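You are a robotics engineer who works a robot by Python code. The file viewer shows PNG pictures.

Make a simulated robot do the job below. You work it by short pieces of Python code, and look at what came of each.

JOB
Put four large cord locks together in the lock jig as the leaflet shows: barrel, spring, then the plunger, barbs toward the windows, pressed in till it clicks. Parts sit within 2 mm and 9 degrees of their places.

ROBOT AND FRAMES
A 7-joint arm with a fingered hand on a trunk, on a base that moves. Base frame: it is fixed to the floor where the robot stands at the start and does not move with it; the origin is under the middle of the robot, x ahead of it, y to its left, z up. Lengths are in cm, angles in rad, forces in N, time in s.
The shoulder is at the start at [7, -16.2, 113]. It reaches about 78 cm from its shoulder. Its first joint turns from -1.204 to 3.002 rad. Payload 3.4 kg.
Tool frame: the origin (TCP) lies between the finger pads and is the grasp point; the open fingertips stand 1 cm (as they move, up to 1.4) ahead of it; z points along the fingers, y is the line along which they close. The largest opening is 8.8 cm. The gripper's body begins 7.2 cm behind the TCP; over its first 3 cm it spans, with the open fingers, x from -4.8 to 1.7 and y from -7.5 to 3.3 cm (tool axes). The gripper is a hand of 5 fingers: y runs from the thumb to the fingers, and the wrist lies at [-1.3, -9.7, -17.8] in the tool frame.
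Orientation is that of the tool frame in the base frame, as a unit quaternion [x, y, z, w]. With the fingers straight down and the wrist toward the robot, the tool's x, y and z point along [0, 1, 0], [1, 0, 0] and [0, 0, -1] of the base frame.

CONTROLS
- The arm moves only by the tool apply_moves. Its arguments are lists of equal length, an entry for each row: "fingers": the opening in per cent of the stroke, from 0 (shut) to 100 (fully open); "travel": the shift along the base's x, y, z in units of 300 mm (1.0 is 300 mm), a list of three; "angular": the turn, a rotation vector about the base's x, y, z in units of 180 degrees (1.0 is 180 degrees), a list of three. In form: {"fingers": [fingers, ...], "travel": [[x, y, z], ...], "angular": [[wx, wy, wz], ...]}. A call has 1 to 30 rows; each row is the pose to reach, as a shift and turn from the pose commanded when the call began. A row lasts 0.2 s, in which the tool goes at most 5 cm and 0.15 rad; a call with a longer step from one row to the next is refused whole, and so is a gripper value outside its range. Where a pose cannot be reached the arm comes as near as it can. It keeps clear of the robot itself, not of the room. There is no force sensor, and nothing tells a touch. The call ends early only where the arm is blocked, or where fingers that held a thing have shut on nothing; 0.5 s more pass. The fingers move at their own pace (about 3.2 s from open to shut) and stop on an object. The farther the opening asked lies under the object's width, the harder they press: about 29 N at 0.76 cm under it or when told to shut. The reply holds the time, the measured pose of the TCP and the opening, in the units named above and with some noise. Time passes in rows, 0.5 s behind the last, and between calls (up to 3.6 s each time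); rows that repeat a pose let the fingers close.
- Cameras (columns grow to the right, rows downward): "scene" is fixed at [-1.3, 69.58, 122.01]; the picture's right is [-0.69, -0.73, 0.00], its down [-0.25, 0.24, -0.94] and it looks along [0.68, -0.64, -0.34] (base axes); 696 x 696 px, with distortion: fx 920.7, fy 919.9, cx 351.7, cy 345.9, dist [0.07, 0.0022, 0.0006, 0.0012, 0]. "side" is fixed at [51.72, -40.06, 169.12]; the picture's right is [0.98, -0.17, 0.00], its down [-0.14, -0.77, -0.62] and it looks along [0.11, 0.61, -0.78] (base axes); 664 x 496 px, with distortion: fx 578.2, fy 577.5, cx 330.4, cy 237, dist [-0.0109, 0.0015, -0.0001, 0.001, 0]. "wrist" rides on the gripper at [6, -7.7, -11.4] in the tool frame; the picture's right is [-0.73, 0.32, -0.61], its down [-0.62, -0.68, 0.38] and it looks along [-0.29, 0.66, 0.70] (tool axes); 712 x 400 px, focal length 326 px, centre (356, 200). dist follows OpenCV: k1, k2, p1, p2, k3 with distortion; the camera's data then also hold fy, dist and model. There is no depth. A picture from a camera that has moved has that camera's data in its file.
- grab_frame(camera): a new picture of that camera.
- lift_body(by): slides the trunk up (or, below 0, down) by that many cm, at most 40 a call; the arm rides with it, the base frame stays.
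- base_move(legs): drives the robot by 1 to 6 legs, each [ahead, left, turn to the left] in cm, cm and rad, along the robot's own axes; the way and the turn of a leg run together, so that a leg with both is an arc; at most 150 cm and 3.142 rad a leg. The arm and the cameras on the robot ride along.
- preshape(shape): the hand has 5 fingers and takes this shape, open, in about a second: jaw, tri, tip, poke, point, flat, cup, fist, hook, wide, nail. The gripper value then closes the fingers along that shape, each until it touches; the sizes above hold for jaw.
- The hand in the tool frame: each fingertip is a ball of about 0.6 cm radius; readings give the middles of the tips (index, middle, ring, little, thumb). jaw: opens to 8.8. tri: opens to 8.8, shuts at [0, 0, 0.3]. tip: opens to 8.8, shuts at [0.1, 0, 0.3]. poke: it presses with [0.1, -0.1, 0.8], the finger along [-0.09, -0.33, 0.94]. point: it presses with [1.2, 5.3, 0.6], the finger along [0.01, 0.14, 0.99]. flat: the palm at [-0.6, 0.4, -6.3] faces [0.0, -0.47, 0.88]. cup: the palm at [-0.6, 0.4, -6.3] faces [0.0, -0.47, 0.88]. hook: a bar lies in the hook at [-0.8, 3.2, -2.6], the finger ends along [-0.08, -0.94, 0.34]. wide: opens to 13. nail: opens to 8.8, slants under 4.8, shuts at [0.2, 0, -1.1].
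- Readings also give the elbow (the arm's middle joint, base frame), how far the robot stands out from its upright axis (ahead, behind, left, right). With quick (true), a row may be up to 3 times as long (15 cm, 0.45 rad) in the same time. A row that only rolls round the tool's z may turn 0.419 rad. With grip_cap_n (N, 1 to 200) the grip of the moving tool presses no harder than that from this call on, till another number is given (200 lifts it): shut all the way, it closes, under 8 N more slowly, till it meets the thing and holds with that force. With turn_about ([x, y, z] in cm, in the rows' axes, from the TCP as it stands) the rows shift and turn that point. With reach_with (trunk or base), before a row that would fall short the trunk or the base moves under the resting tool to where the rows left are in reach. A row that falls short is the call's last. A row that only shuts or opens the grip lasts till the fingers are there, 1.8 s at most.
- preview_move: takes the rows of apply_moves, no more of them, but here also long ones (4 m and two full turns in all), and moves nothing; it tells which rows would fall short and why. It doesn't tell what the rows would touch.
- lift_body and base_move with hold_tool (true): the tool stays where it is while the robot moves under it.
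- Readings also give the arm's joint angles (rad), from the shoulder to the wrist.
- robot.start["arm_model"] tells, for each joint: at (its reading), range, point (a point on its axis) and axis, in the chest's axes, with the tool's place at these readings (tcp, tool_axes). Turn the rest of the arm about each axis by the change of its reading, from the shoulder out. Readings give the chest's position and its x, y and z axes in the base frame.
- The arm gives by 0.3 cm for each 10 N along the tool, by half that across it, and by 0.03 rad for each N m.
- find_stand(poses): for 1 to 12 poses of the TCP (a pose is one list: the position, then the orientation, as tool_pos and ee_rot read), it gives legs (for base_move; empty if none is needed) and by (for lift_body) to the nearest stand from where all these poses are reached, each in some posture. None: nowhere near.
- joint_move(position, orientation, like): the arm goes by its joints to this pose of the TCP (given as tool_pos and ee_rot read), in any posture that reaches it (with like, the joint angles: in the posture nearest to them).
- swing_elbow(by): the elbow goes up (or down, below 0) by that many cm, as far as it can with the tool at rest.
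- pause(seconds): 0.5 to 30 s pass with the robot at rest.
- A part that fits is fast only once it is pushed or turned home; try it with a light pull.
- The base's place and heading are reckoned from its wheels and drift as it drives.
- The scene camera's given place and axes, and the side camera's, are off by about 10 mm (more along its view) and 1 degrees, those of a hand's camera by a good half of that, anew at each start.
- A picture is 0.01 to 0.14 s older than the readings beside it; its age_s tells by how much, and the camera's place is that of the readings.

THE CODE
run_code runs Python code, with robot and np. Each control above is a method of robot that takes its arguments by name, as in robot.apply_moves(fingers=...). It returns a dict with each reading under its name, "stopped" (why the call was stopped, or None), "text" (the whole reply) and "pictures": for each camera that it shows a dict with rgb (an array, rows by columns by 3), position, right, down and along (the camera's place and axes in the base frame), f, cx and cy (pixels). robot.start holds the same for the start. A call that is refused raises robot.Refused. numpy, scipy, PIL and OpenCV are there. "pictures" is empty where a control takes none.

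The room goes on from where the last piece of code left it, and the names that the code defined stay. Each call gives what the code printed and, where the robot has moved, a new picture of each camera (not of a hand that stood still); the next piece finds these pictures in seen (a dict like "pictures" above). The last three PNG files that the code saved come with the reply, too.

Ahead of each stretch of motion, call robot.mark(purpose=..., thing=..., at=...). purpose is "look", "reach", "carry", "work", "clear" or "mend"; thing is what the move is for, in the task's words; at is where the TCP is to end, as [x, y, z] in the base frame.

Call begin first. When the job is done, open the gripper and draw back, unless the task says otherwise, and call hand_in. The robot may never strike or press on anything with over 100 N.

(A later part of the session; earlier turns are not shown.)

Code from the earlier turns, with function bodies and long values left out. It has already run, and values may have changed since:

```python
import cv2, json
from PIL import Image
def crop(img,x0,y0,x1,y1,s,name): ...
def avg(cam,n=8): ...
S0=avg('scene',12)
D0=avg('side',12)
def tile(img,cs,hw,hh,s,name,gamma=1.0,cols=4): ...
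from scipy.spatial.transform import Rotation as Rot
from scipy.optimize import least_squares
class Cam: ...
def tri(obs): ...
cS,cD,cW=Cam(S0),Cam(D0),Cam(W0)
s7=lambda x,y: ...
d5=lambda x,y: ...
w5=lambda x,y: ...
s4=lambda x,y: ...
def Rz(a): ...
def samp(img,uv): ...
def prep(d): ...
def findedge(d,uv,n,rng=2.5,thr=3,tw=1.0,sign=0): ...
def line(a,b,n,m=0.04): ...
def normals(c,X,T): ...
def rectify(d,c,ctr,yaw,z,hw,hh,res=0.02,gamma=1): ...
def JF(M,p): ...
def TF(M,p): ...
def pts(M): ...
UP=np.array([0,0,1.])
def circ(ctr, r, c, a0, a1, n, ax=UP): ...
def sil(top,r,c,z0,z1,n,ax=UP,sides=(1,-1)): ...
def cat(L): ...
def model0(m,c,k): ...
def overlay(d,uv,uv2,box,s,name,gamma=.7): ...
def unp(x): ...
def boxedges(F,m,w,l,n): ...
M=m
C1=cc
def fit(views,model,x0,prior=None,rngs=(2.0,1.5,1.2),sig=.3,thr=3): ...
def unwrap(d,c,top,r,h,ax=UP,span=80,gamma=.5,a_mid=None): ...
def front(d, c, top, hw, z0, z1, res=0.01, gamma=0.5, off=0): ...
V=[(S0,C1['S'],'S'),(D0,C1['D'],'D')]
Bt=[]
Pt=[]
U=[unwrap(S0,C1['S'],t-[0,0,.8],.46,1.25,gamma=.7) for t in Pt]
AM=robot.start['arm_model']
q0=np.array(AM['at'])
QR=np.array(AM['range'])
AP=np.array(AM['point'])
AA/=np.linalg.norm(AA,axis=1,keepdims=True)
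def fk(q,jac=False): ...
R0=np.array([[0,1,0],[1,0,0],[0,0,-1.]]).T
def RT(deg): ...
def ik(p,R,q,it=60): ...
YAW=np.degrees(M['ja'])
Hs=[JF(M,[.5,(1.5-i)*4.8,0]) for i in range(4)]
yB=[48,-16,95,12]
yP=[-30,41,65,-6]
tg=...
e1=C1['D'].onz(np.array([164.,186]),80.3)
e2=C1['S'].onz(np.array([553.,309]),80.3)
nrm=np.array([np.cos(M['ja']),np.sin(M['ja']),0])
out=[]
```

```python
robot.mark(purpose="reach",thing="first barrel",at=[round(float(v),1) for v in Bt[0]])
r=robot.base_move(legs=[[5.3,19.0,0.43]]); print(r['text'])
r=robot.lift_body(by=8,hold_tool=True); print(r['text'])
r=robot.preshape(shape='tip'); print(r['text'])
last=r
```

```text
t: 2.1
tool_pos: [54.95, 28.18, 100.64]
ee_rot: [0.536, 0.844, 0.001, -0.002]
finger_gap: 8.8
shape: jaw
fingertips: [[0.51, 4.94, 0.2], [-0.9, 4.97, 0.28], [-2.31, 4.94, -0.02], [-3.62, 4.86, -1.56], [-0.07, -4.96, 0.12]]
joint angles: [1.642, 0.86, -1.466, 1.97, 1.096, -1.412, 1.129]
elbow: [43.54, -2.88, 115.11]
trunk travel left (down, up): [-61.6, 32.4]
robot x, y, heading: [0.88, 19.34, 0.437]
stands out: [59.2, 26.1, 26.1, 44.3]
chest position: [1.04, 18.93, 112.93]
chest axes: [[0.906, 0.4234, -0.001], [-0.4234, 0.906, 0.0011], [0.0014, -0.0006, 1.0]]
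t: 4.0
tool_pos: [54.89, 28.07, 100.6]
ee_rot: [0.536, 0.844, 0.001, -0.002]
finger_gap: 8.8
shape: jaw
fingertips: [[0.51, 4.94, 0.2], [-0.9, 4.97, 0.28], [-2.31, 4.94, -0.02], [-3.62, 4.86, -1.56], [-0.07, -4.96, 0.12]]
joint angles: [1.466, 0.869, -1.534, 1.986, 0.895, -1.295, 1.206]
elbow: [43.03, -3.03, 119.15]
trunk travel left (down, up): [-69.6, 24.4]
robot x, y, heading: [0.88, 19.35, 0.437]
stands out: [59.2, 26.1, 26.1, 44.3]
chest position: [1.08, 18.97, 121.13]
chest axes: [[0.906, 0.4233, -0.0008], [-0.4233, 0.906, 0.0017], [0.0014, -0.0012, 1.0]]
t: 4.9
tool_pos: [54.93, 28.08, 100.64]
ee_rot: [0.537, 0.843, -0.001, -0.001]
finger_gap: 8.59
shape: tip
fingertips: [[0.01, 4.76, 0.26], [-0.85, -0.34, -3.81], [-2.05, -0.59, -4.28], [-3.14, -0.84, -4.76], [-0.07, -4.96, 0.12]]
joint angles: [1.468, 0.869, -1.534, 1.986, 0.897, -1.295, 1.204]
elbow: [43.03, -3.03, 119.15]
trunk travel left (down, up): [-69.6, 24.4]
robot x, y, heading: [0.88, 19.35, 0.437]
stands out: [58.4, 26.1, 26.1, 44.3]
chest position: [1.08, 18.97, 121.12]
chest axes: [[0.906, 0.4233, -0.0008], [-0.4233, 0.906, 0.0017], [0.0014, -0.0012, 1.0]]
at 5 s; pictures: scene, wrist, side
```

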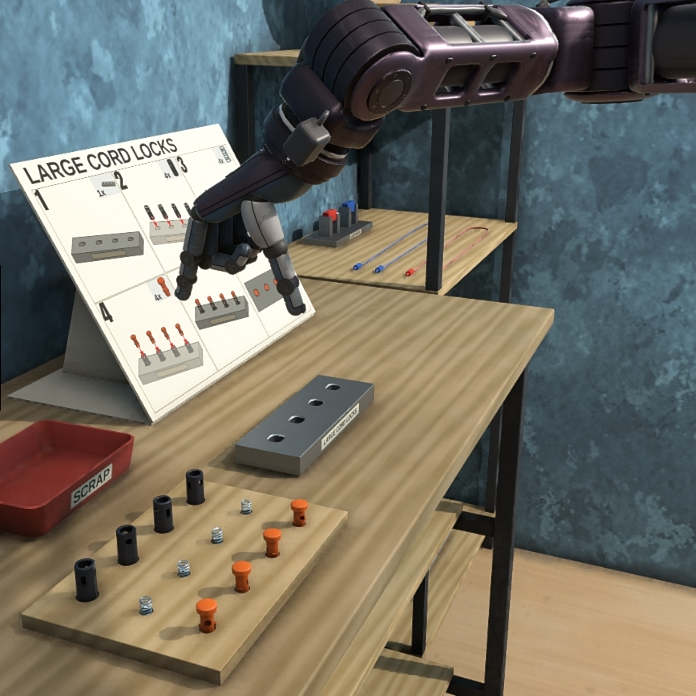

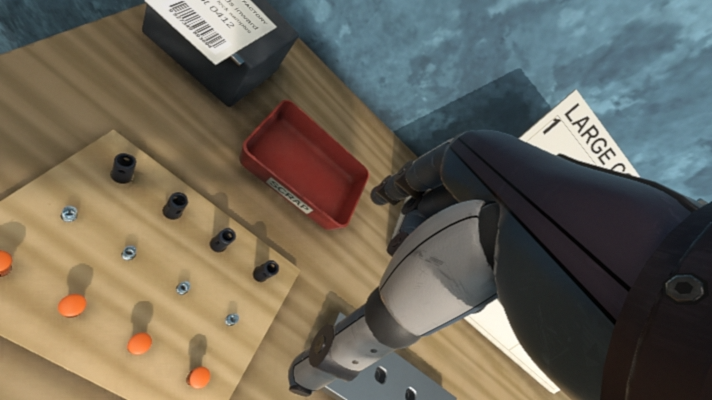

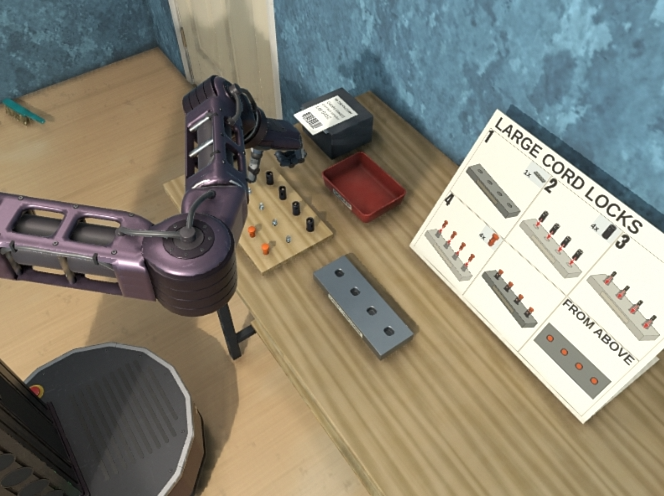

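```python
SN=[]
def snap(tag='',n=4):
    s=dict(tag=tag,S=avg('scene',n),W=avg('wrist',n+2),D=avg('side',2),r={k:v for k,v in last.items() if k!='pictures'})
    s['p']=np.array(last['tool_pos']); s['R']=Rot.from_quat(last['ee_rot']).as_matrix(); s['tips']=np.array(last['fingertips'])[[0,4]]
    s['c0']=Cam(s['W']); SN.append(s); return s
s=snap('first')
print(s['W']['r'], s['c0'].p, [round(float(i.mean()),1) for i in s['W']['ims']])
g=[cv2.cvtColor(i,cv2.COLOR_RGB2GRAY) for i in s['W']['ims']]; print([np.round(cv2.phaseCorrelate(g[0],k)[0],2) for k in g])
print('cam in tool',s['R'].T@(s['c0'].p-s['p']),s['c0'].R@s['R'])
print('cam in tool 0',R0.T@(cW.p-robot.start['tool_pos']),cW.R@R0)
PX=[(Bt[0],(125,161)),(Bt[1],(179,199)),(Bt[2],(228,235)),(Bt[3],(271,266)),(Pt[1],(72,306)),(Pt[2],(139,343)),(Pt[3],(200,377)),(TF(M,[8,11,0]),(113,129)),(TF(M,[8,-11,0]),(300,270)),(Hs[0],(381,375))]
o=least_squares(lambda x:np.concatenate([s['c0'].adj(x).proj(a)-b for a,b in PX]),np.zeros(6)); print(o.x,np.abs(o.fun).max())
present={'B':[1,1,1,1],'P':[1,1,1,1]}
def wmodel(c):
    J=boxedges(JF,M,3.5,10,80); T=boxedges(TF,M,8,11,80); L=list(J.values())+list(T.values())
    for i in range(4):
        if present['P'][i]: L+=[circ(Pt[i]-[0,0,.03],.685,c,100,260,10)]
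        if present['B'][i]: L+=[sil(Bt[i],.73,c,1.4,2.4,4)]
    return cat(L)
HANDPOLY=np.array([(712,190),(470,120),(365,185),(365,215),(385,250),(355,300),(280,365),(280,400),(345,400),(400,355),(490,315),(560,400),(712,400)],np.int32)
def pnp(d,c,poly=HANDPOLY,rngs=(4,2.5,1.5),prior=(.5,.5,.5,.02,.02,.02),mod=None):
    x=np.zeros(6); X,T=(mod or wmodel)(c); fr=((X-c.p)@c.R[2])>3; X=X[fr];T=T[fr]; uv=c.proj(X); fr=(uv[:,0]>0)&(uv[:,0]<712)&(uv[:,1]>0)&(uv[:,1]<400); X=X[fr];T=T[fr]
    for rg in rngs:
        uv,nn=normals(c.adj(x),X,T); e,ok=findedge(d,uv,nn,rg,1.5,1.5)
        ok&=np.array([cv2.pointPolygonTest(poly,(float(u[0]),float(u[1])),False)<0 for u in uv])
        o=least_squares(lambda x:np.r_[((c.adj(x).proj(X[ok])-e[ok])*nn[ok]).sum(1)/.3,x/np.array(prior)],x,loss='cauchy',x_scale='jac'); x=o.x
    sd=np.sqrt(np.diag(np.linalg.inv(o.jac.T@o.jac)))
    d['pnp']=(c.adj(x).proj(X[ok]),e[ok]); print('pnp n',ok.sum(),'med',np.median(np.abs(o.fun[:-6])).round(2)*.3,'x',x,'sd',sd)
    return c.adj(x)
s['c']=pnp(s['W'],s['c0'].adj(o.x))
print(s['c'].p-s['c0'].p, Rot.from_matrix(s['c'].R.T@s['c0'].R).as_rotvec())
overlay(s['W'],*s['W']['pnp'],(0,100,480,400),3,'a.png')
T3=s['p']+s['tips']@s['R'].T
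a=overlay(s['W'],s['c0'].proj(T3),None,(260,150,460,400),5,'b.png')
a=overlay(s['S'],C1['S'].proj(T3),None,(160,200,330,330),8,'c.png')
```

```text
{'stopped': None, 'text': 'taken', 'taken': ''} [ 45.36  30.28 111.98] [108.9, 95.3, 101.1, 105.8, 105.2, 102.0]
[array([-0., -0.]), array([-0.01, -0.01]), array([-0.02, -0.01]), array([-0.  , -0.01]), array([-0.01, -0.01]), array([-0.02, -0.  ])]
cam in tool [  6.046  -7.774 -11.315] [[-0.727  0.322 -0.607]
 [-0.623 -0.681  0.385]
 [-0.289  0.658  0.695]]
cam in tool 0 [  6.07  -7.65 -11.46] [[-0.726  0.324 -0.606]
 [-0.624 -0.681  0.383]
 [-0.288  0.657  0.697]]
[ 0.929  3.869  1.31  -0.117  0.046 -0.063] 14.681907619773938
pnp n 207 med 0.501 x [-0.271 -2.377 -0.3    0.078 -0.017  0.021] sd [0.075 0.075 0.049 0.002 0.003 0.001]
[ 0.473 -1.728 -0.592] [0.064 0.006 0.006]
at 5 s; pictures: a.png, b.png, c.png
```

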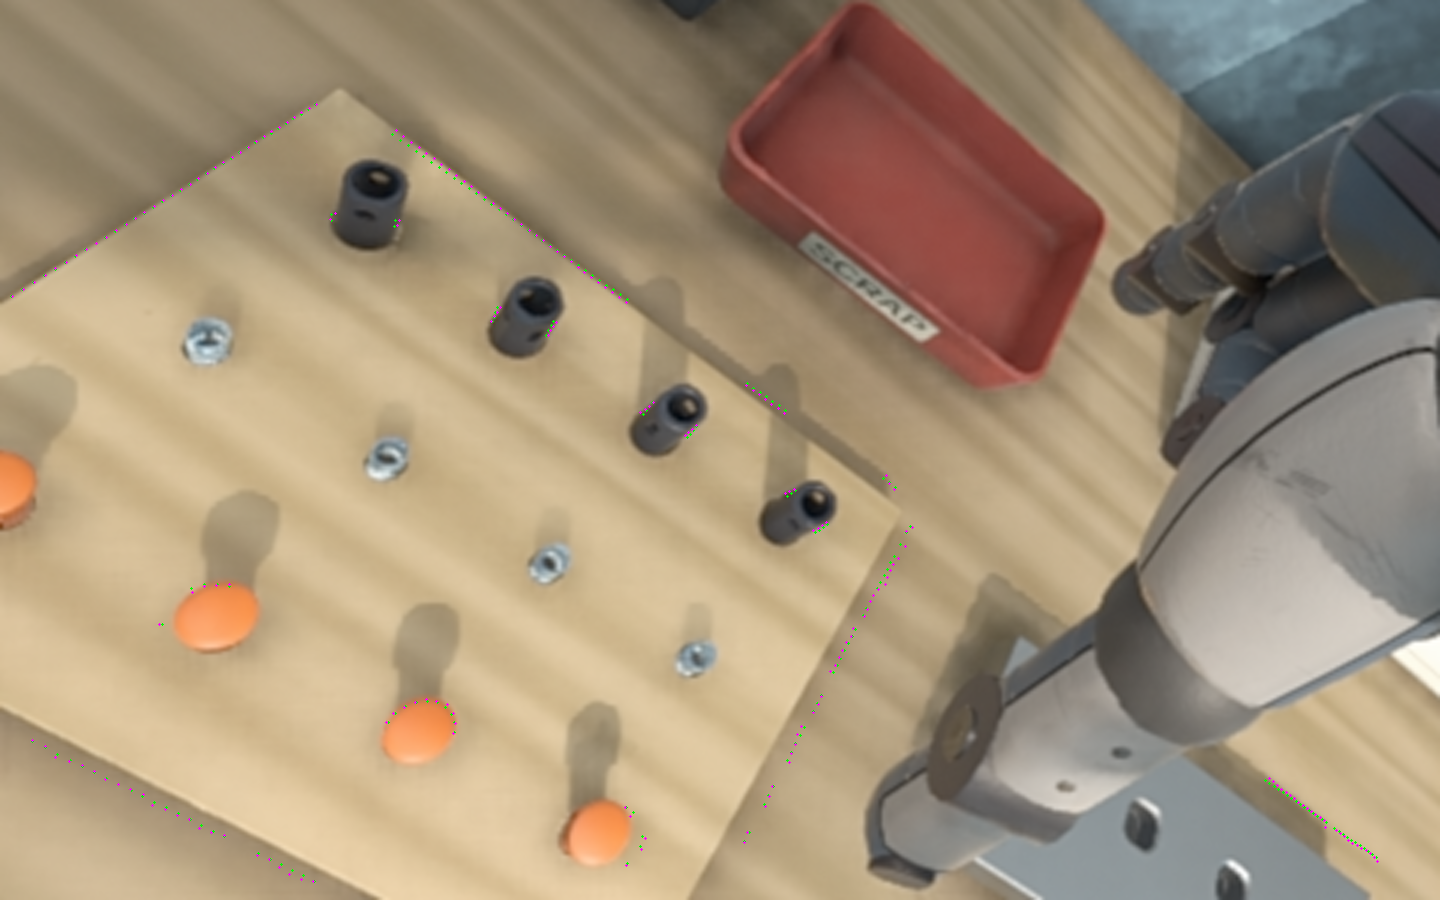

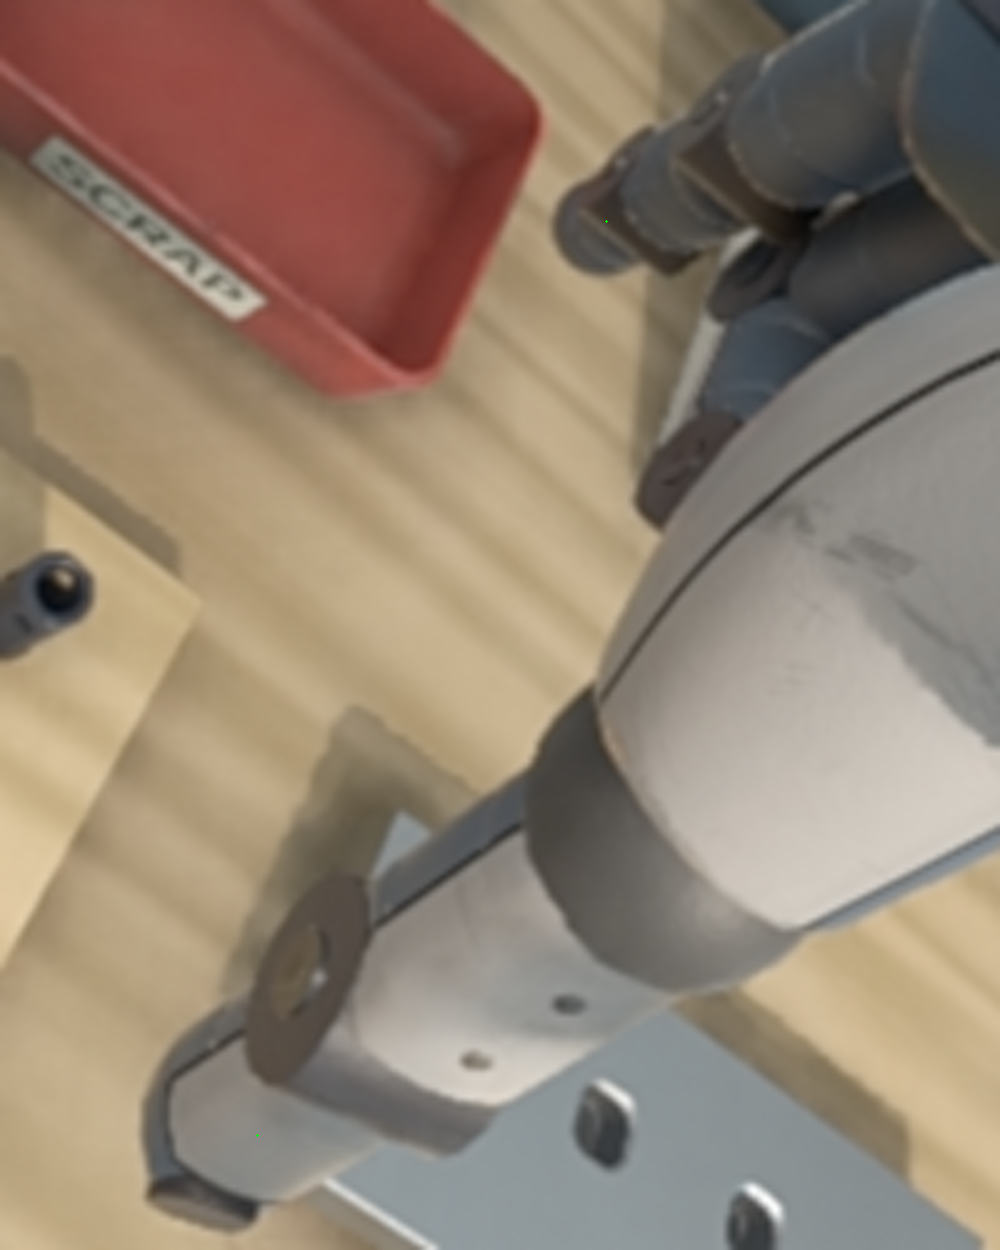

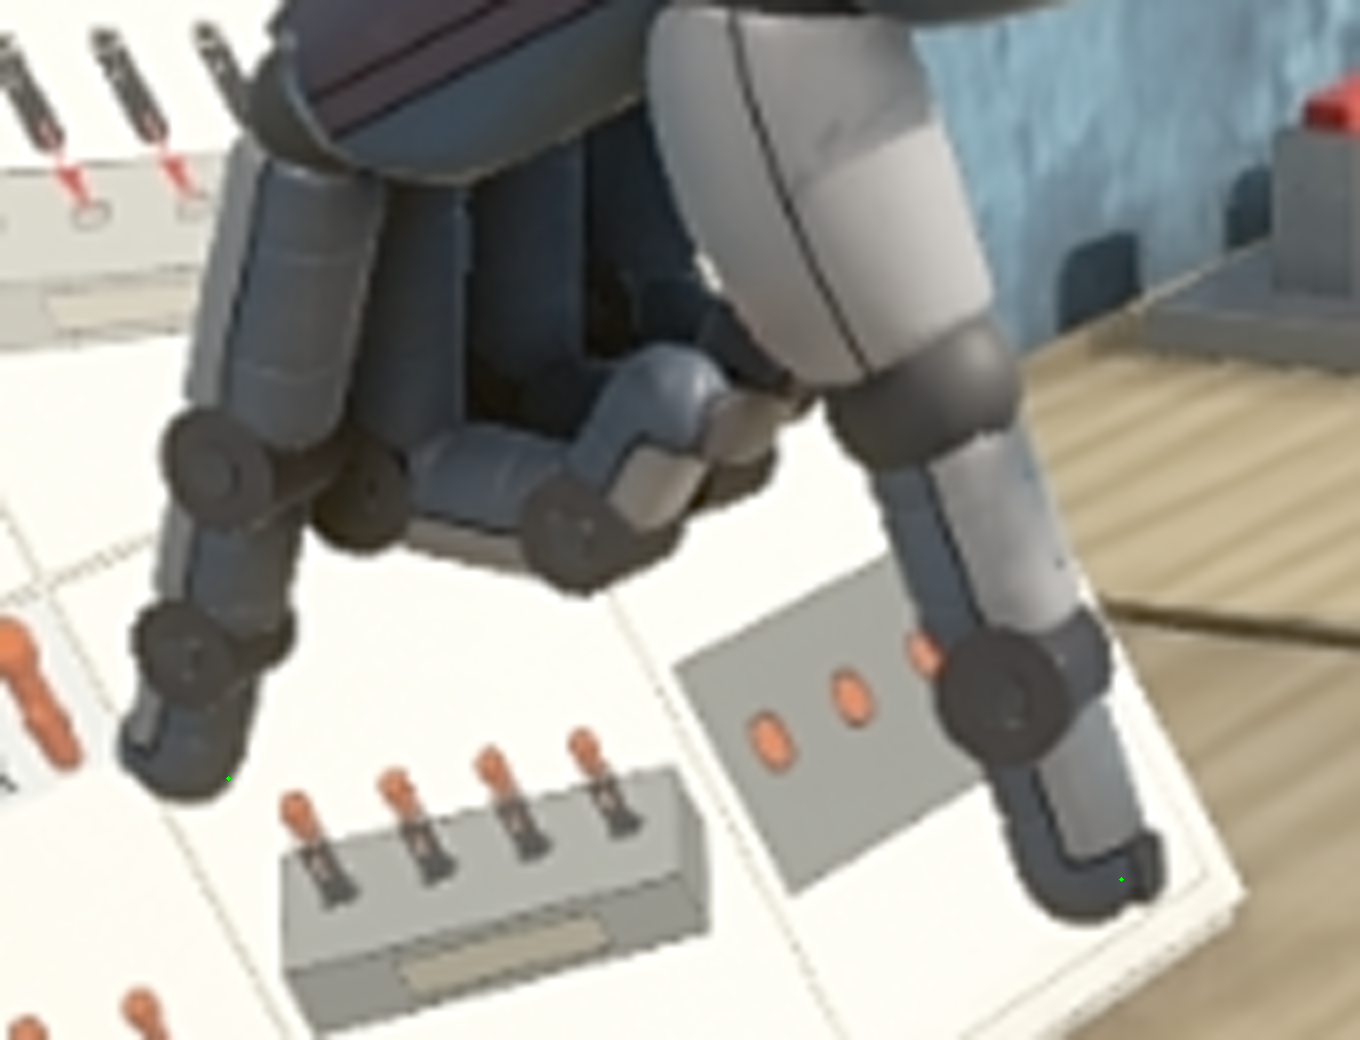

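```python
PX[-1]=(Hs[1],(381,375))
o=least_squares(lambda x:np.concatenate([s['c0'].adj(x).proj(a)-b for a,b in PX]),np.zeros(6)); print(o.x,np.abs(o.fun).max())
s['c']=pnp(s['W'],s['c0'].adj(o.x),rngs=(2.5,1.5,1.2))
print(s['c'].p-s['c0'].p, Rot.from_matrix(s['c'].R.T@s['c0'].R).as_rotvec())
overlay(s['W'],*s['W']['pnp'],(0,100,480,400),3,'a.png')
def sph(ctr,r,c,dirv,a0,a1,n):
    v=c.p-ctr; v/=np.linalg.norm(v); e1=dirv-v*(dirv@v); e1/=np.linalg.norm(e1); e2=np.cross(v,e1); a=np.radians(np.linspace(a0,a1,n))[:,None]
    return ctr+r*(np.cos(a)*e1+np.sin(a)*e2), -np.sin(a)*e1+np.cos(a)*e2
Xi,r_=tri([(s['c'],(260+603/5,150+226/5)),(C1['S'],(160+187/8,200+745/8))]); print(Xi,r_,Xi-T3[0])
Xt,r_=tri([(s['c'],(260+235/5,150+1115/5)),(C1['S'],(160+1082/8,200+855/8))]); print(Xt,r_,Xt-T3[1])
tile(s['W']['f32'],[(124,168),(176,206),(223,240),(266,271),(69,214),(129,253),(381,375),(411,388)],18,18,11,'b.png',.55)
```

```text
[ 0.537 -0.38  -0.319 -0.003  0.006  0.009] 1.3920255432529984
pnp n 302 med 0.072 x [-0.164 -0.037 -0.078 -0.001 -0.004  0.001] sd [0.036 0.05  0.02  0.001 0.001 0.001]
[0.086 0.154 0.663] [-0.004 -0.     0.01 ]
[ 59.65   30.313 100.674] [array([-0.145,  0.264]), array([-0.167, -0.141])] [0.411 0.212 0.307]
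[ 50.754  26.141 100.751] [array([ 0.026, -0.397]), array([0.17 , 0.001])] [0.29  0.221 0.217]
at 5 s; pictures: a.png, b.png
```

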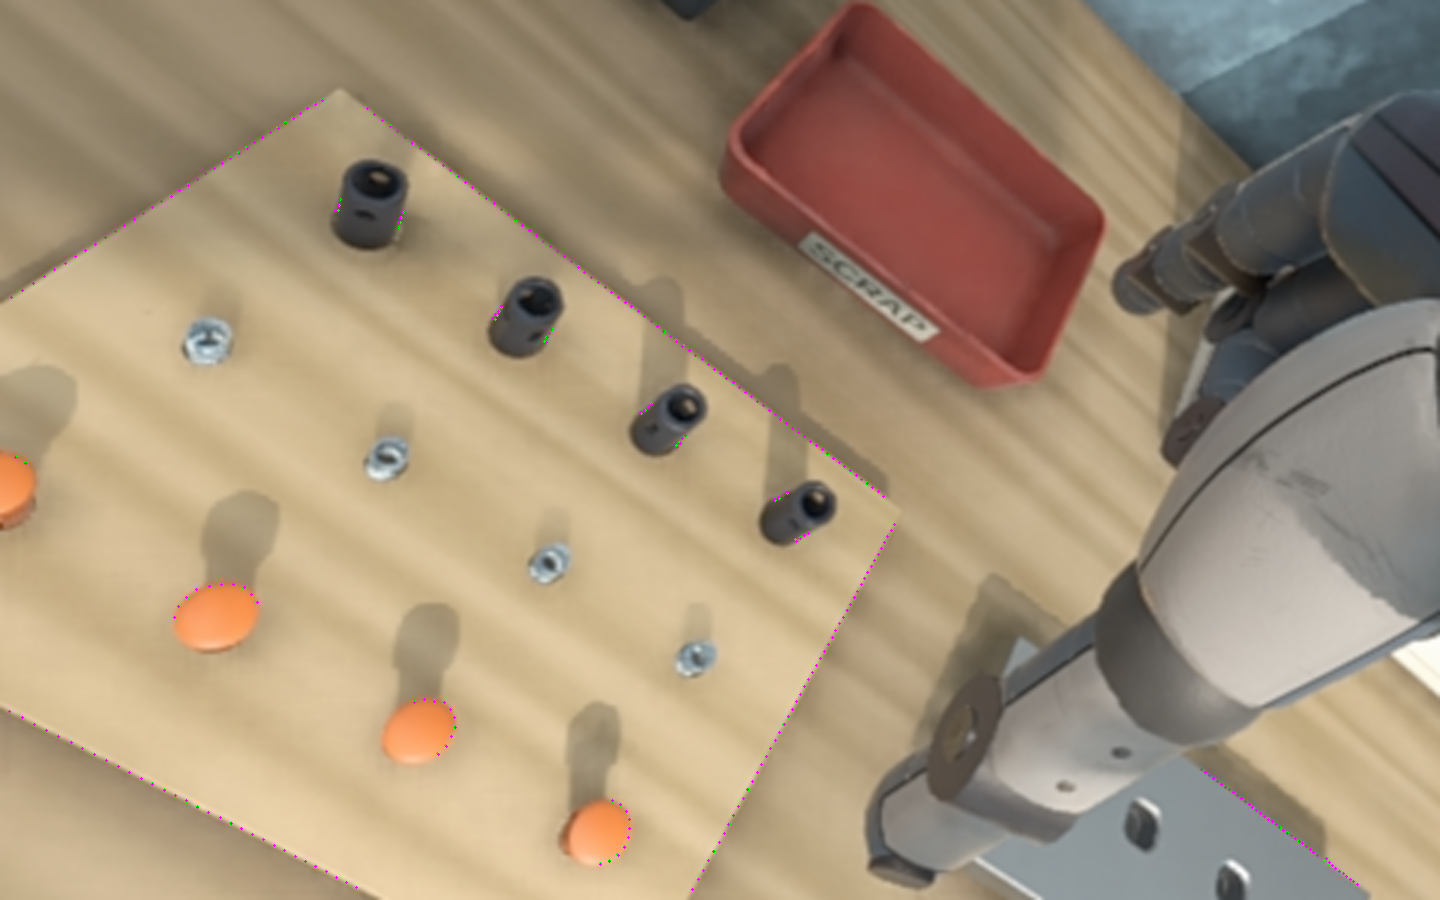

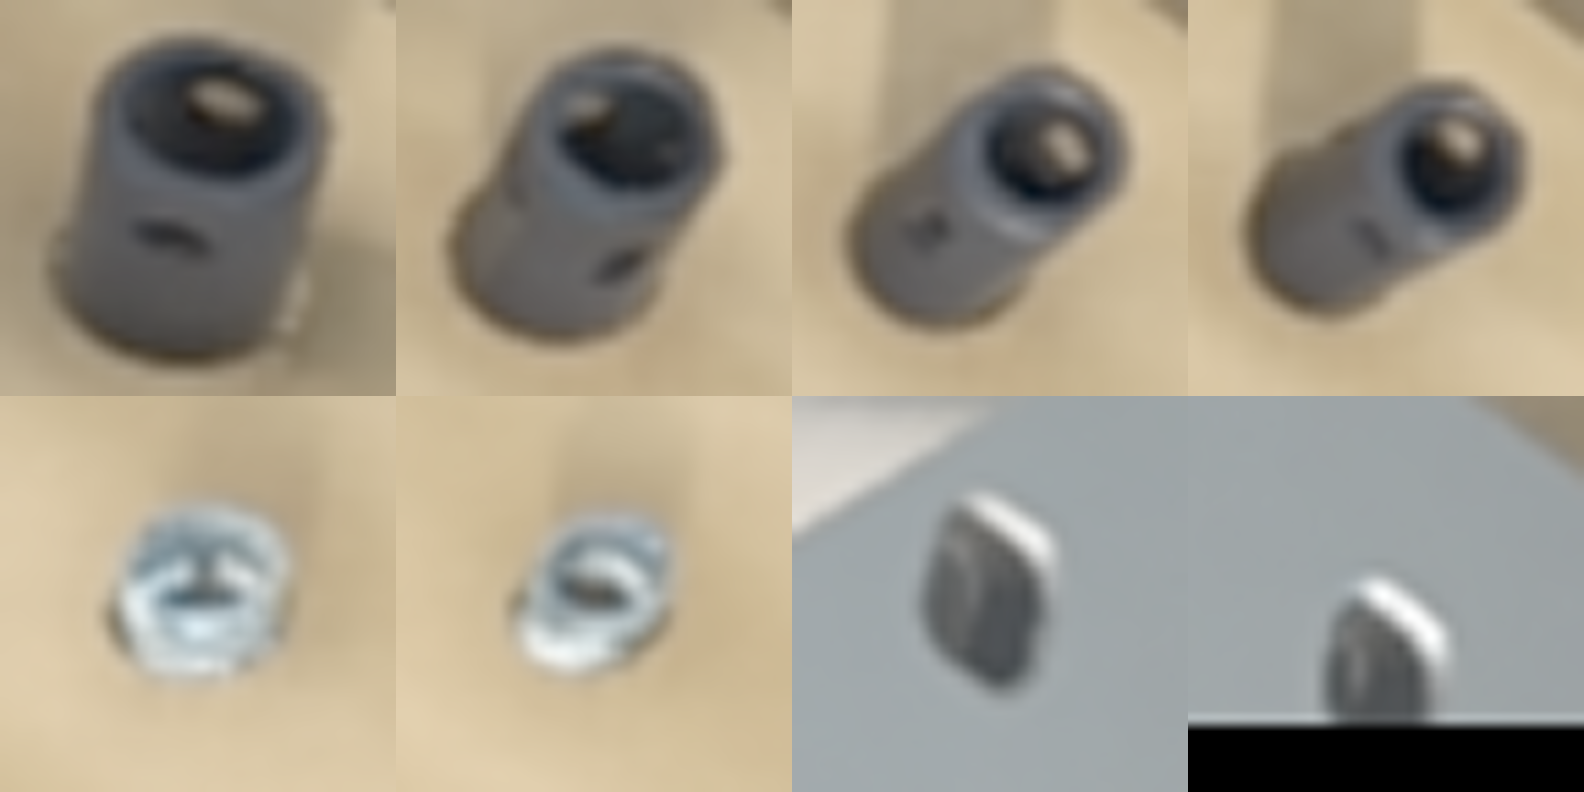

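```python
CMD=dict(p=np.array([54.92,28.10,100.63]),R=RT(np.degrees(.437)),f=100.)
LOG=[]
def send(Ps,Rs,Fs,preview=False,**kw):
    global last
    tr=[list((np.array(p)-CMD['p'])/30) for p in Ps]; an=[list(Rot.from_matrix(R@CMD['R'].T).as_rotvec()/np.pi) for R in Rs]
    tr=[[float(v) for v in t] for t in tr]; an=[[float(v) for v in t] for t in an]; Fs=[float(f) for f in Fs]
    if preview: return robot.preview_move(fingers=Fs,travel=tr,angular=an)
    r=robot.apply_moves(fingers=Fs,travel=tr,angular=an,**kw); last=r
    CMD.update(p=np.array(Ps[-1],float),R=Rs[-1],f=Fs[-1])
    Rm=Rot.from_quat(r['ee_rot']).as_matrix()
    print('t',r['t'],'rows',len(Ps),'pos',r['tool_pos'],'err',np.array(r['tool_pos'])-CMD['p'],'rot err',Rot.from_matrix(Rm@CMD['R'].T).as_rotvec(),'gap',r['finger_gap'],'tips',r['fingertips'][0],r['fingertips'][4],'stopped',r['stopped'])
    LOG.append((dict(CMD),{k:v for k,v in r.items() if k!='pictures'}))
    if r['stopped']: print(r['text']); raise RuntimeError('stopped')
    return r
def ss(u): u=np.clip(u,0,1); return u*u*(3-2*u)
def slerp(Ra,Rb,u): return Rot.from_rotvec(Rot.from_matrix(Rb@Ra.T).as_rotvec()*u).as_matrix()@Ra
def path(p,R=None,f=None,n=None,v=2.5,frm=None):
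    a=frm or CMD; R=a['R'] if R is None else R; f=a['f'] if f is None else f; p=np.array(p,float)
    ang=Rot.from_matrix(R@a['R'].T).magnitude()
    n=n or int(np.ceil(max(np.linalg.norm(p-a['p'])/v,ang/.09,2)))
    us=ss(np.arange(1,n+1)/n)
    return [a['p']+(p-a['p'])*u for u in us],[slerp(a['R'],R,u) for u in us],[f]*n
OFF=np.array([.35,.2,.26])   # model frame minus commanded frame
def mark(purpose,thing,at): robot.mark(purpose=purpose,thing=thing,at=[round(float(v),2) for v in at])
tgt=Bt[0]-OFF+[0,0,1.6]
pp=path(tgt,RT(48),34,n=12); print(send(*pp,preview=True)['text'])
mark('reach','first barrel',Bt[0]-OFF+[0,0,-.2])
r=send(*pp); print(r['text'])
s=snap('overB1')
```

```text
every row is in reach
fingertips at the last pose, as now bent (base frame): [[56.9, 46.7, 85.3], [54.1, 42.3, 89.3], [54.9, 41.2, 89.8], [55.5, 40.4, 90.2], [50.4, 39.4, 85.4]]
t 8.5 rows 12 pos [53.83, 43.08, 85.51] err [0.005 0.011 0.104] rot err [-0.001  0.003  0.001] gap 2.99 tips [-0.01, 2.11, 0.41] [-0.03, -2.17, 0.21] stopped None
t: 8.5
tool_pos: [53.83, 43.08, 85.51]
ee_rot: [0.358, 0.934, -0.001, -0.001]
finger_gap: 2.99
shape: tip
fingertips: [[-0.01, 2.11, 0.41], [-0.71, -0.42, -4.02], [-2.13, -0.6, -4.72], [-2.98, -0.72, -5.21], [-0.03, -2.17, 0.21]]
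joint angles: [1.258, 0.403, -1.698, 1.407, 0.794, -0.822, 0.93]
elbow: [43.64, 10.47, 111.26]
joints allow a turn about the tool's z of: [1.745, -0.349]
trunk travel left (down, up): [-69.6, 24.4]
robot x, y, heading: [0.88, 19.35, 0.437]
stands out: [62.2, 26.1, 26.1, 32.6]
chest position: [1.03, 18.79, 120.88]
chest axes: [[0.906, 0.4233, -0.001], [-0.4233, 0.906, 0.0012], [0.0014, -0.0006, 1.0]]
at 9 s; pictures: scene, wrist, side
```

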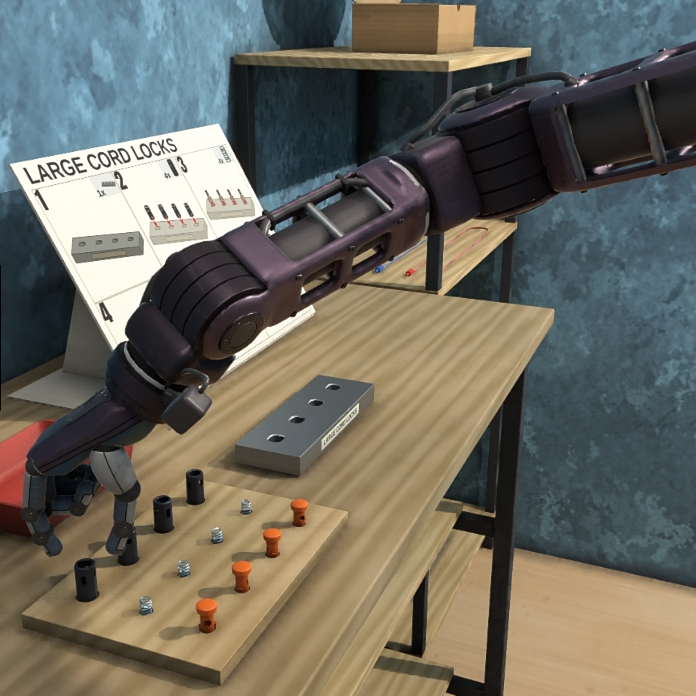

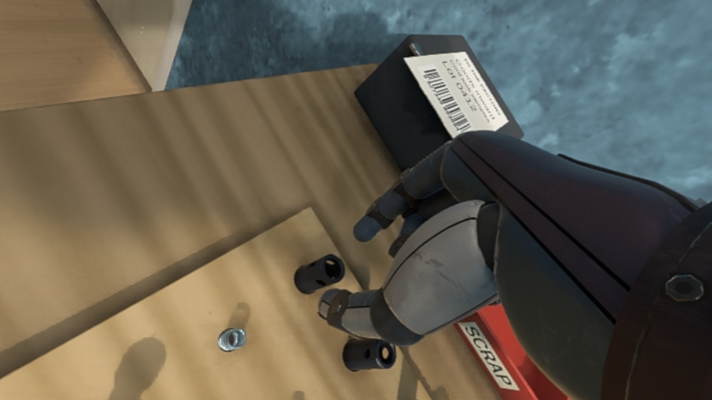

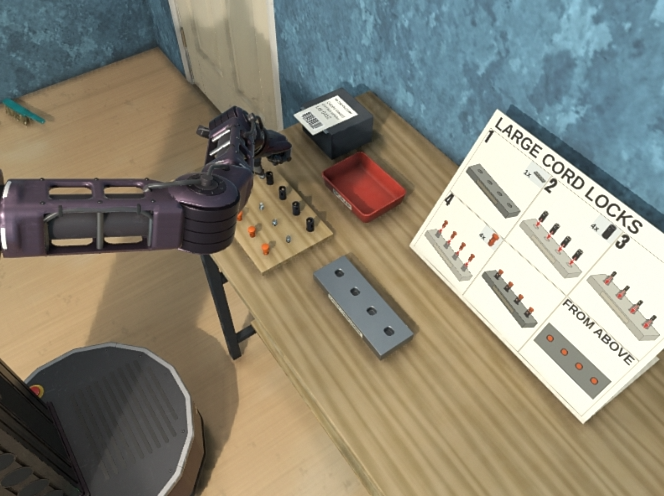

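```python
s0=SN[0]
HE=dict(p=s0['R'].T@(s0['c'].p-(s0['p']+OFF)),R=s0['c'].R@s0['R'])  # camera in tool
print(HE)
def camat(p,R):
    c=cW.copy(); c.p=p+R@HE['p']; c.R=HE['R']@R.T; return c
def toolof(c):
    R=c.R.T@HE['R']; return c.p-R@HE['p'],R
HANDPOLY2=np.array([(712,190),(470,120),(400,165),(348,225),(350,245),(380,250),(375,285),(315,285),(312,322),(400,355),(490,315),(560,400),(712,400)],np.int32)
s['c']=pnp(s['W'],camat(s['p']+OFF,s['R']),HANDPOLY2,rngs=(6,3,1.5,1.2),prior=(.2,.2,.2,.005,.005,.005))
pt,Rt=toolof(s['c']); print('tool model-measured',pt-s['p'],Rot.from_matrix(Rt@s['R'].T).as_rotvec())
T3=pt+s['tips']@Rt.T
overlay(s['W'],*s['W']['pnp'],(0,150,480,400),3,'a.png')
def tipsc(T3,c): return np.vstack([sph(T3[0],.6,c,-UP,-180,180,24)[0],sph(T3[1],.69,c,-UP,-180,180,24)[0]])
overlay(s['W'],s['c'].proj(tipsc(T3,s['c'])),s['c'].proj(circ(Bt[0],.73,s['c'],0,360,30)[0]),(280,200,420,345),8,'b.png',.55)
overlay(s['S'],C1['S'].proj(tipsc(T3,C1['S'])),None,(20,500,150,610),10,'c.png',.55)
```

```text
{'p': array([  6.116,  -8.034, -11.717]), 'R': array([[-0.721,  0.33 , -0.609],
       [-0.631, -0.675,  0.382],
       [-0.285,  0.66 ,  0.695]])}
pnp n 93 med 0.056999999999999995 x [ 0.007  0.101  0.001  0.001  0.    -0.001] sd [0.085 0.046 0.021 0.002 0.004 0.001]
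tool model-measured [0.348 0.089 0.215] [-0.     0.001 -0.001]
at 9 s; pictures: a.png, b.png, c.png
```

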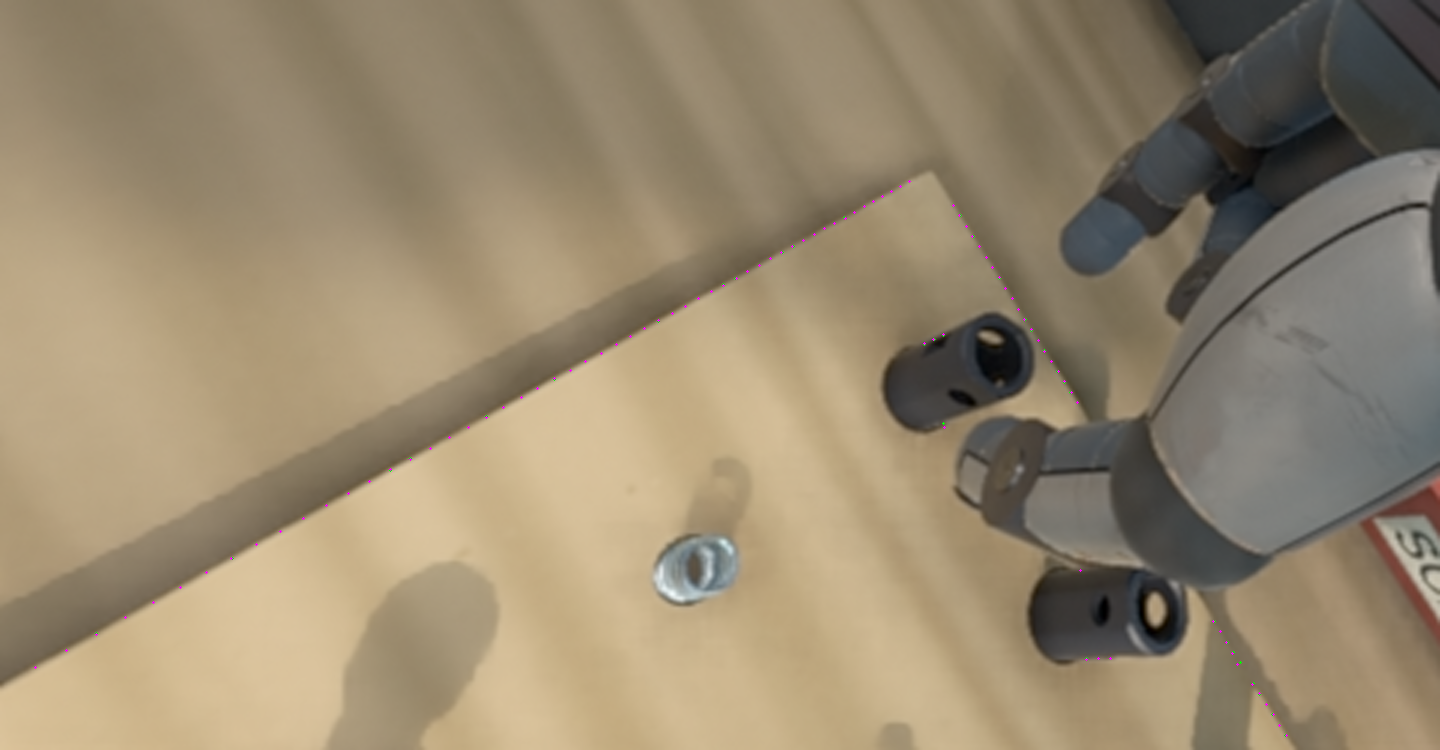

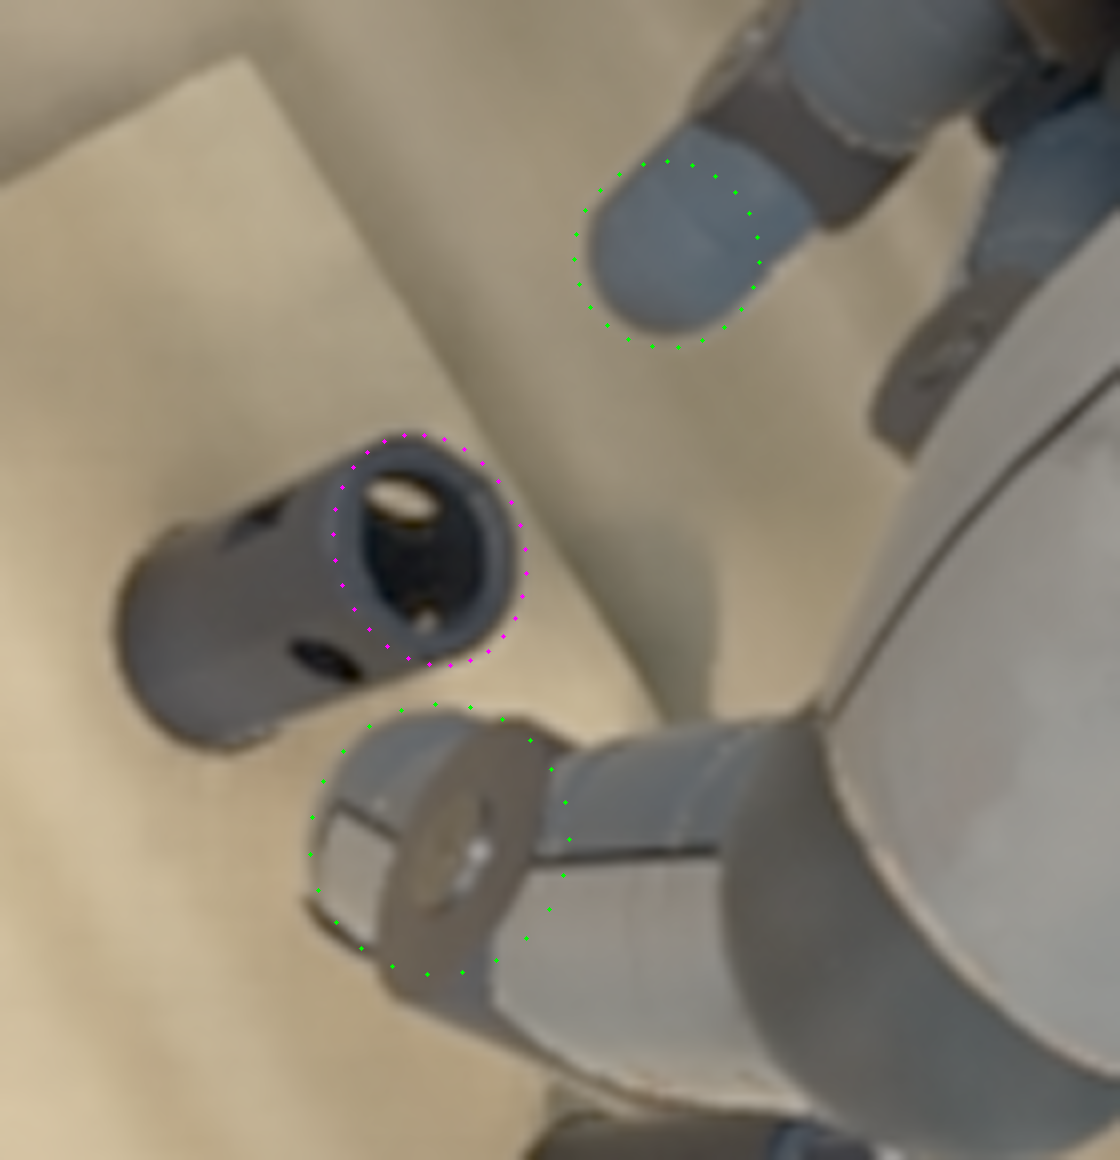

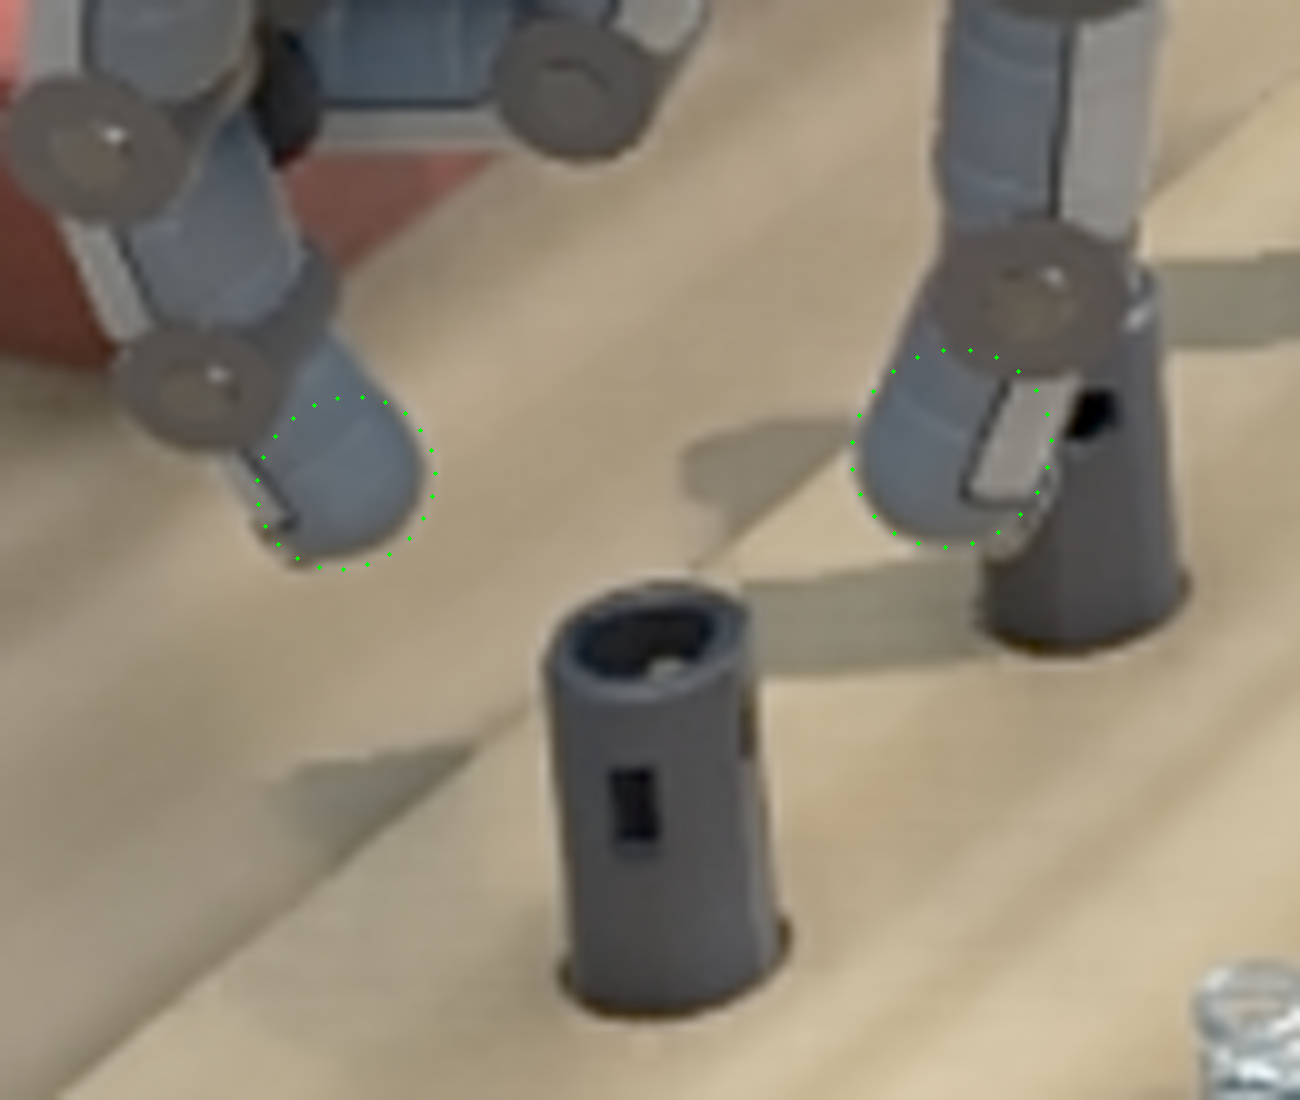

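```python
def tipfit(s,show=None):
    pt,Rt=toolof(s['c']); T3=pt+s['tips']@Rt.T; y=Rt[:,1]; z=Rt[:,2]
    def mt(x,c,k):
        a=T3[0]+Rt@x[:3]; b=T3[1]+Rt@x[3:6]
        if k=='S': return cat([sph(a,x[6],c,z*.55-y*.83,-50,50,12),sph(b,x[7],c,z*.6+y*.8,-50,50,12)])
        return cat([sph(a,x[6],c,z*.75-y*.6,-80,80,16),sph(b,x[7],c,z*.6+y*.8,-40,40,12)])
    x,sd,E=fit([(s['S'],C1['S'],'S'),(s['W'],s['c'],'W')],mt,[0,0,0,0,0,0,.54,.66],[.2]*6+[.05,.05])
    print('tips',x,'sd',sd)
    if show:
        u=C1['S'].proj(pt).astype(int)
        a=overlay(s['S'],C1['S'].proj(mt(x,C1['S'],'S')[0]),E[0][0][E[0][2]],(u[0]-50,u[1]-30,u[0]+50,u[1]+45),10,None,.55)
        b=overlay(s['W'],s['c'].proj(mt(x,s['c'],'W')[0]),E[1][0][E[1][2]],(290,205,400,330),6,None,.55); Image.fromarray(np.hstack([a,b])).save(show)
    return x
xt=tipfit(s,'a.png')
print('barrel top in tool',Rt.T@(Bt[0]-pt))
Image.fromarray(np.hstack([unwrap(s['W'],s['c'],Bt[0],.71,1.7),unwrap(s['W'],s['c'],Bt[1],.68,1.7)])).save('b.png')
```

```text
tips [ 0.002  0.016 -0.031  0.014  0.014  0.022  0.552  0.655] sd [0.011 0.017 0.018 0.021 0.029 0.016 0.01  0.03 ]
barrel top in tool [0.067 0.078 1.659]
Traceback (most recent call last):
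  File "code16", line 17, in <module>
    Image.fromarray(np.hstack([unwrap(s['W'],s['c'],Bt[0],.71,1.7),unwrap(s['W'],s['c'],Bt[1],.68,1.7)])).save('b.png')
                    ~~~~~~~~~^^^^^^^^^^^^^^^^^^^^^^^^^^^^^^^^^^^^^^^^^^^^^^^^^^^^^^^^^^^^^^^^^^^^^^^^^^^
ValueError: all the input array dimensions except for the concatenation axis must match exactly, but along dimension 0, the array at index 0 has size 549 and the array at index 1 has size 573
at 9 s; pictures: a.png
```

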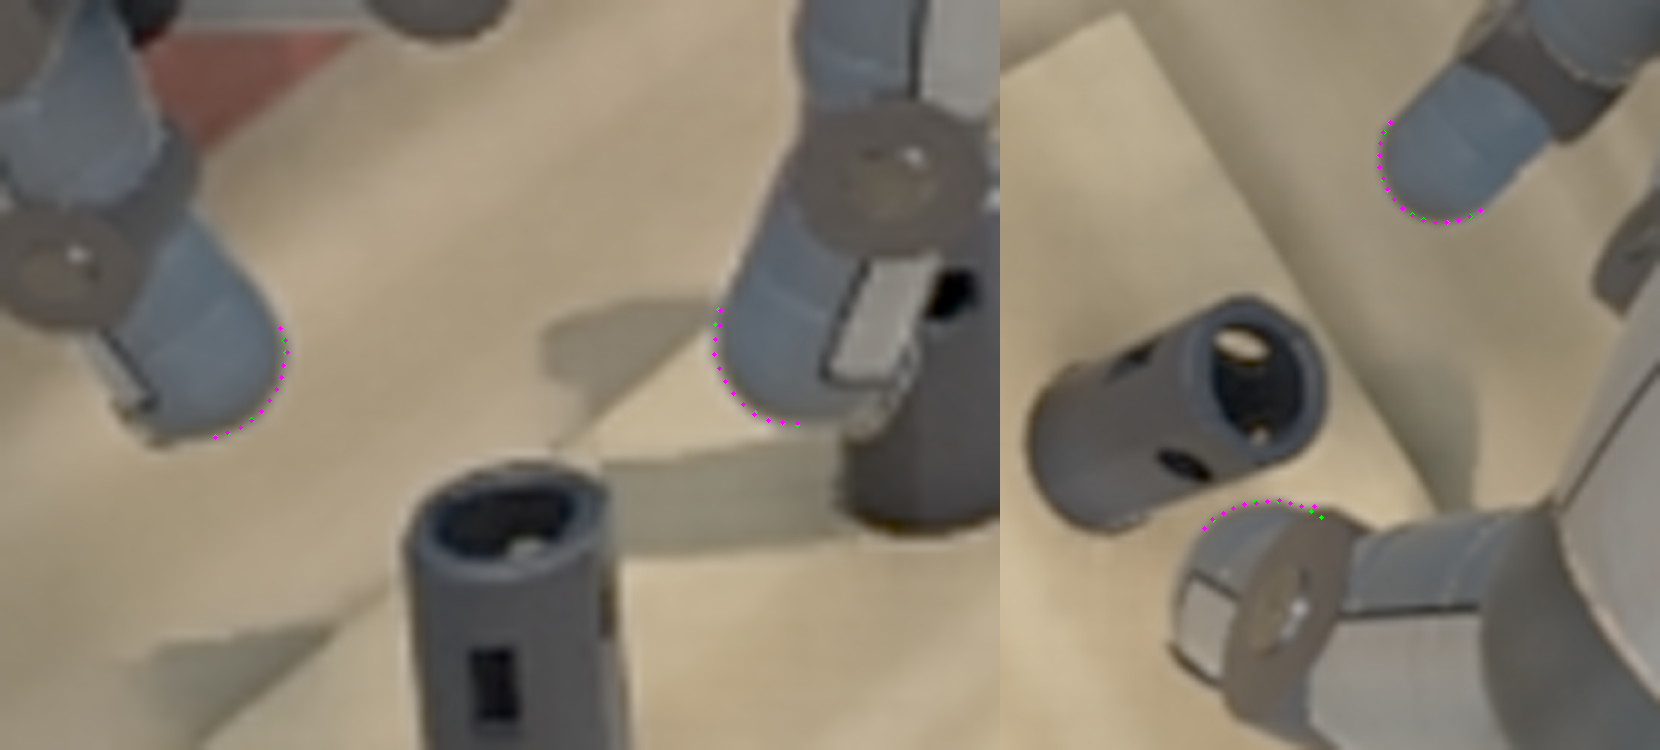

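```python
def join(*a): return [sum([list(k[i]) for k in a],[]) for i in range(3)]
def endof(pp): return dict(p=pp[0][-1],R=pp[1][-1],f=pp[2][-1])
def grip(pp,f): return [pp[0][-1]],[pp[1][-1]],[f]
GC=np.array([-.01,.03,0])
d=Bt[0]-(pt+Rt@(GC+[0,0,-.32])); print(d)
pp=path(CMD['p']+d,f=34,n=4); pp=join(pp,grip(pp,0))
mark('reach','first barrel',pp[0][-1])
r=send(*pp,grip_cap_n=12)
s=snap('gripB1')
HANDPOLY3=np.array([(712,190),(470,120),(395,175),(335,235),(300,262),(300,290),(318,300),(320,322),(400,355),(490,315),(560,400),(712,400)],np.int32)
DOFF=dict(p=pt-SN[-2]['p'])
def locate(s,poly=None,rngs=(5,2.5,1.5,1.2)):
    s['c']=pnp(s['W'],camat(s['p']+DOFF['p'],s['R']),HANDPOLY3 if poly is None else poly,rngs=rngs,prior=(.2,.2,.2,.004,.004,.004))
    s['pt'],s['Rt']=toolof(s['c']); s['cmd']=dict(CMD)
    print('model-measured',s['pt']-s['p'],Rot.from_matrix(s['Rt']@s['R'].T).as_rotvec(),' model-cmd',s['pt']-CMD['p'],Rot.from_matrix(s['Rt']@CMD['R'].T).as_rotvec())
def view(s,name='a.png',ov=None,gamma=.55):
    u=C1['S'].proj(s.get('pt',s['p']+DOFF['p'])).astype(int); ov=ov or [(None,None)]*2
    a=overlay(s['S'],*ov[0],(max(u[0]-45,0),u[1]-30,u[0]+45,u[1]+60),9,None,gamma)
    b=overlay(s['W'],*ov[1],(265,205,400,340),6,None,gamma); Image.fromarray(np.hstack([a,b])).save(name)
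present['B'][0]=0
locate(s); view(s); print('barrel top (as it stood) in tool',s['Rt'].T@(Bt[0]-s['pt']))
```

```text
[-0.032  0.084 -1.979]
t 11.4 rows 5 pos [53.58, 43.13, 83.43] err [-0.213 -0.024  0.003] rot err [-0.001  0.003  0.001] gap 0.94 tips [0.1, 0.8, 0.31] [-0.03, -1.38, 0.31] stopped None
pnp n 70 med 0.078 x [-0.085 -0.038  0.274  0.001 -0.    -0.001] sd [0.083 0.049 0.028 0.003 0.004 0.003]
model-measured [ 0.459  0.214 -0.018] [ 0.     0.    -0.001]  model-cmd [ 0.246  0.19  -0.015] [-0.001  0.003 -0.   ]
barrel top (as it stood) in tool [-0.15   0.034 -0.654]
at 11 s; pictures: scene, wrist, side, a.png
```

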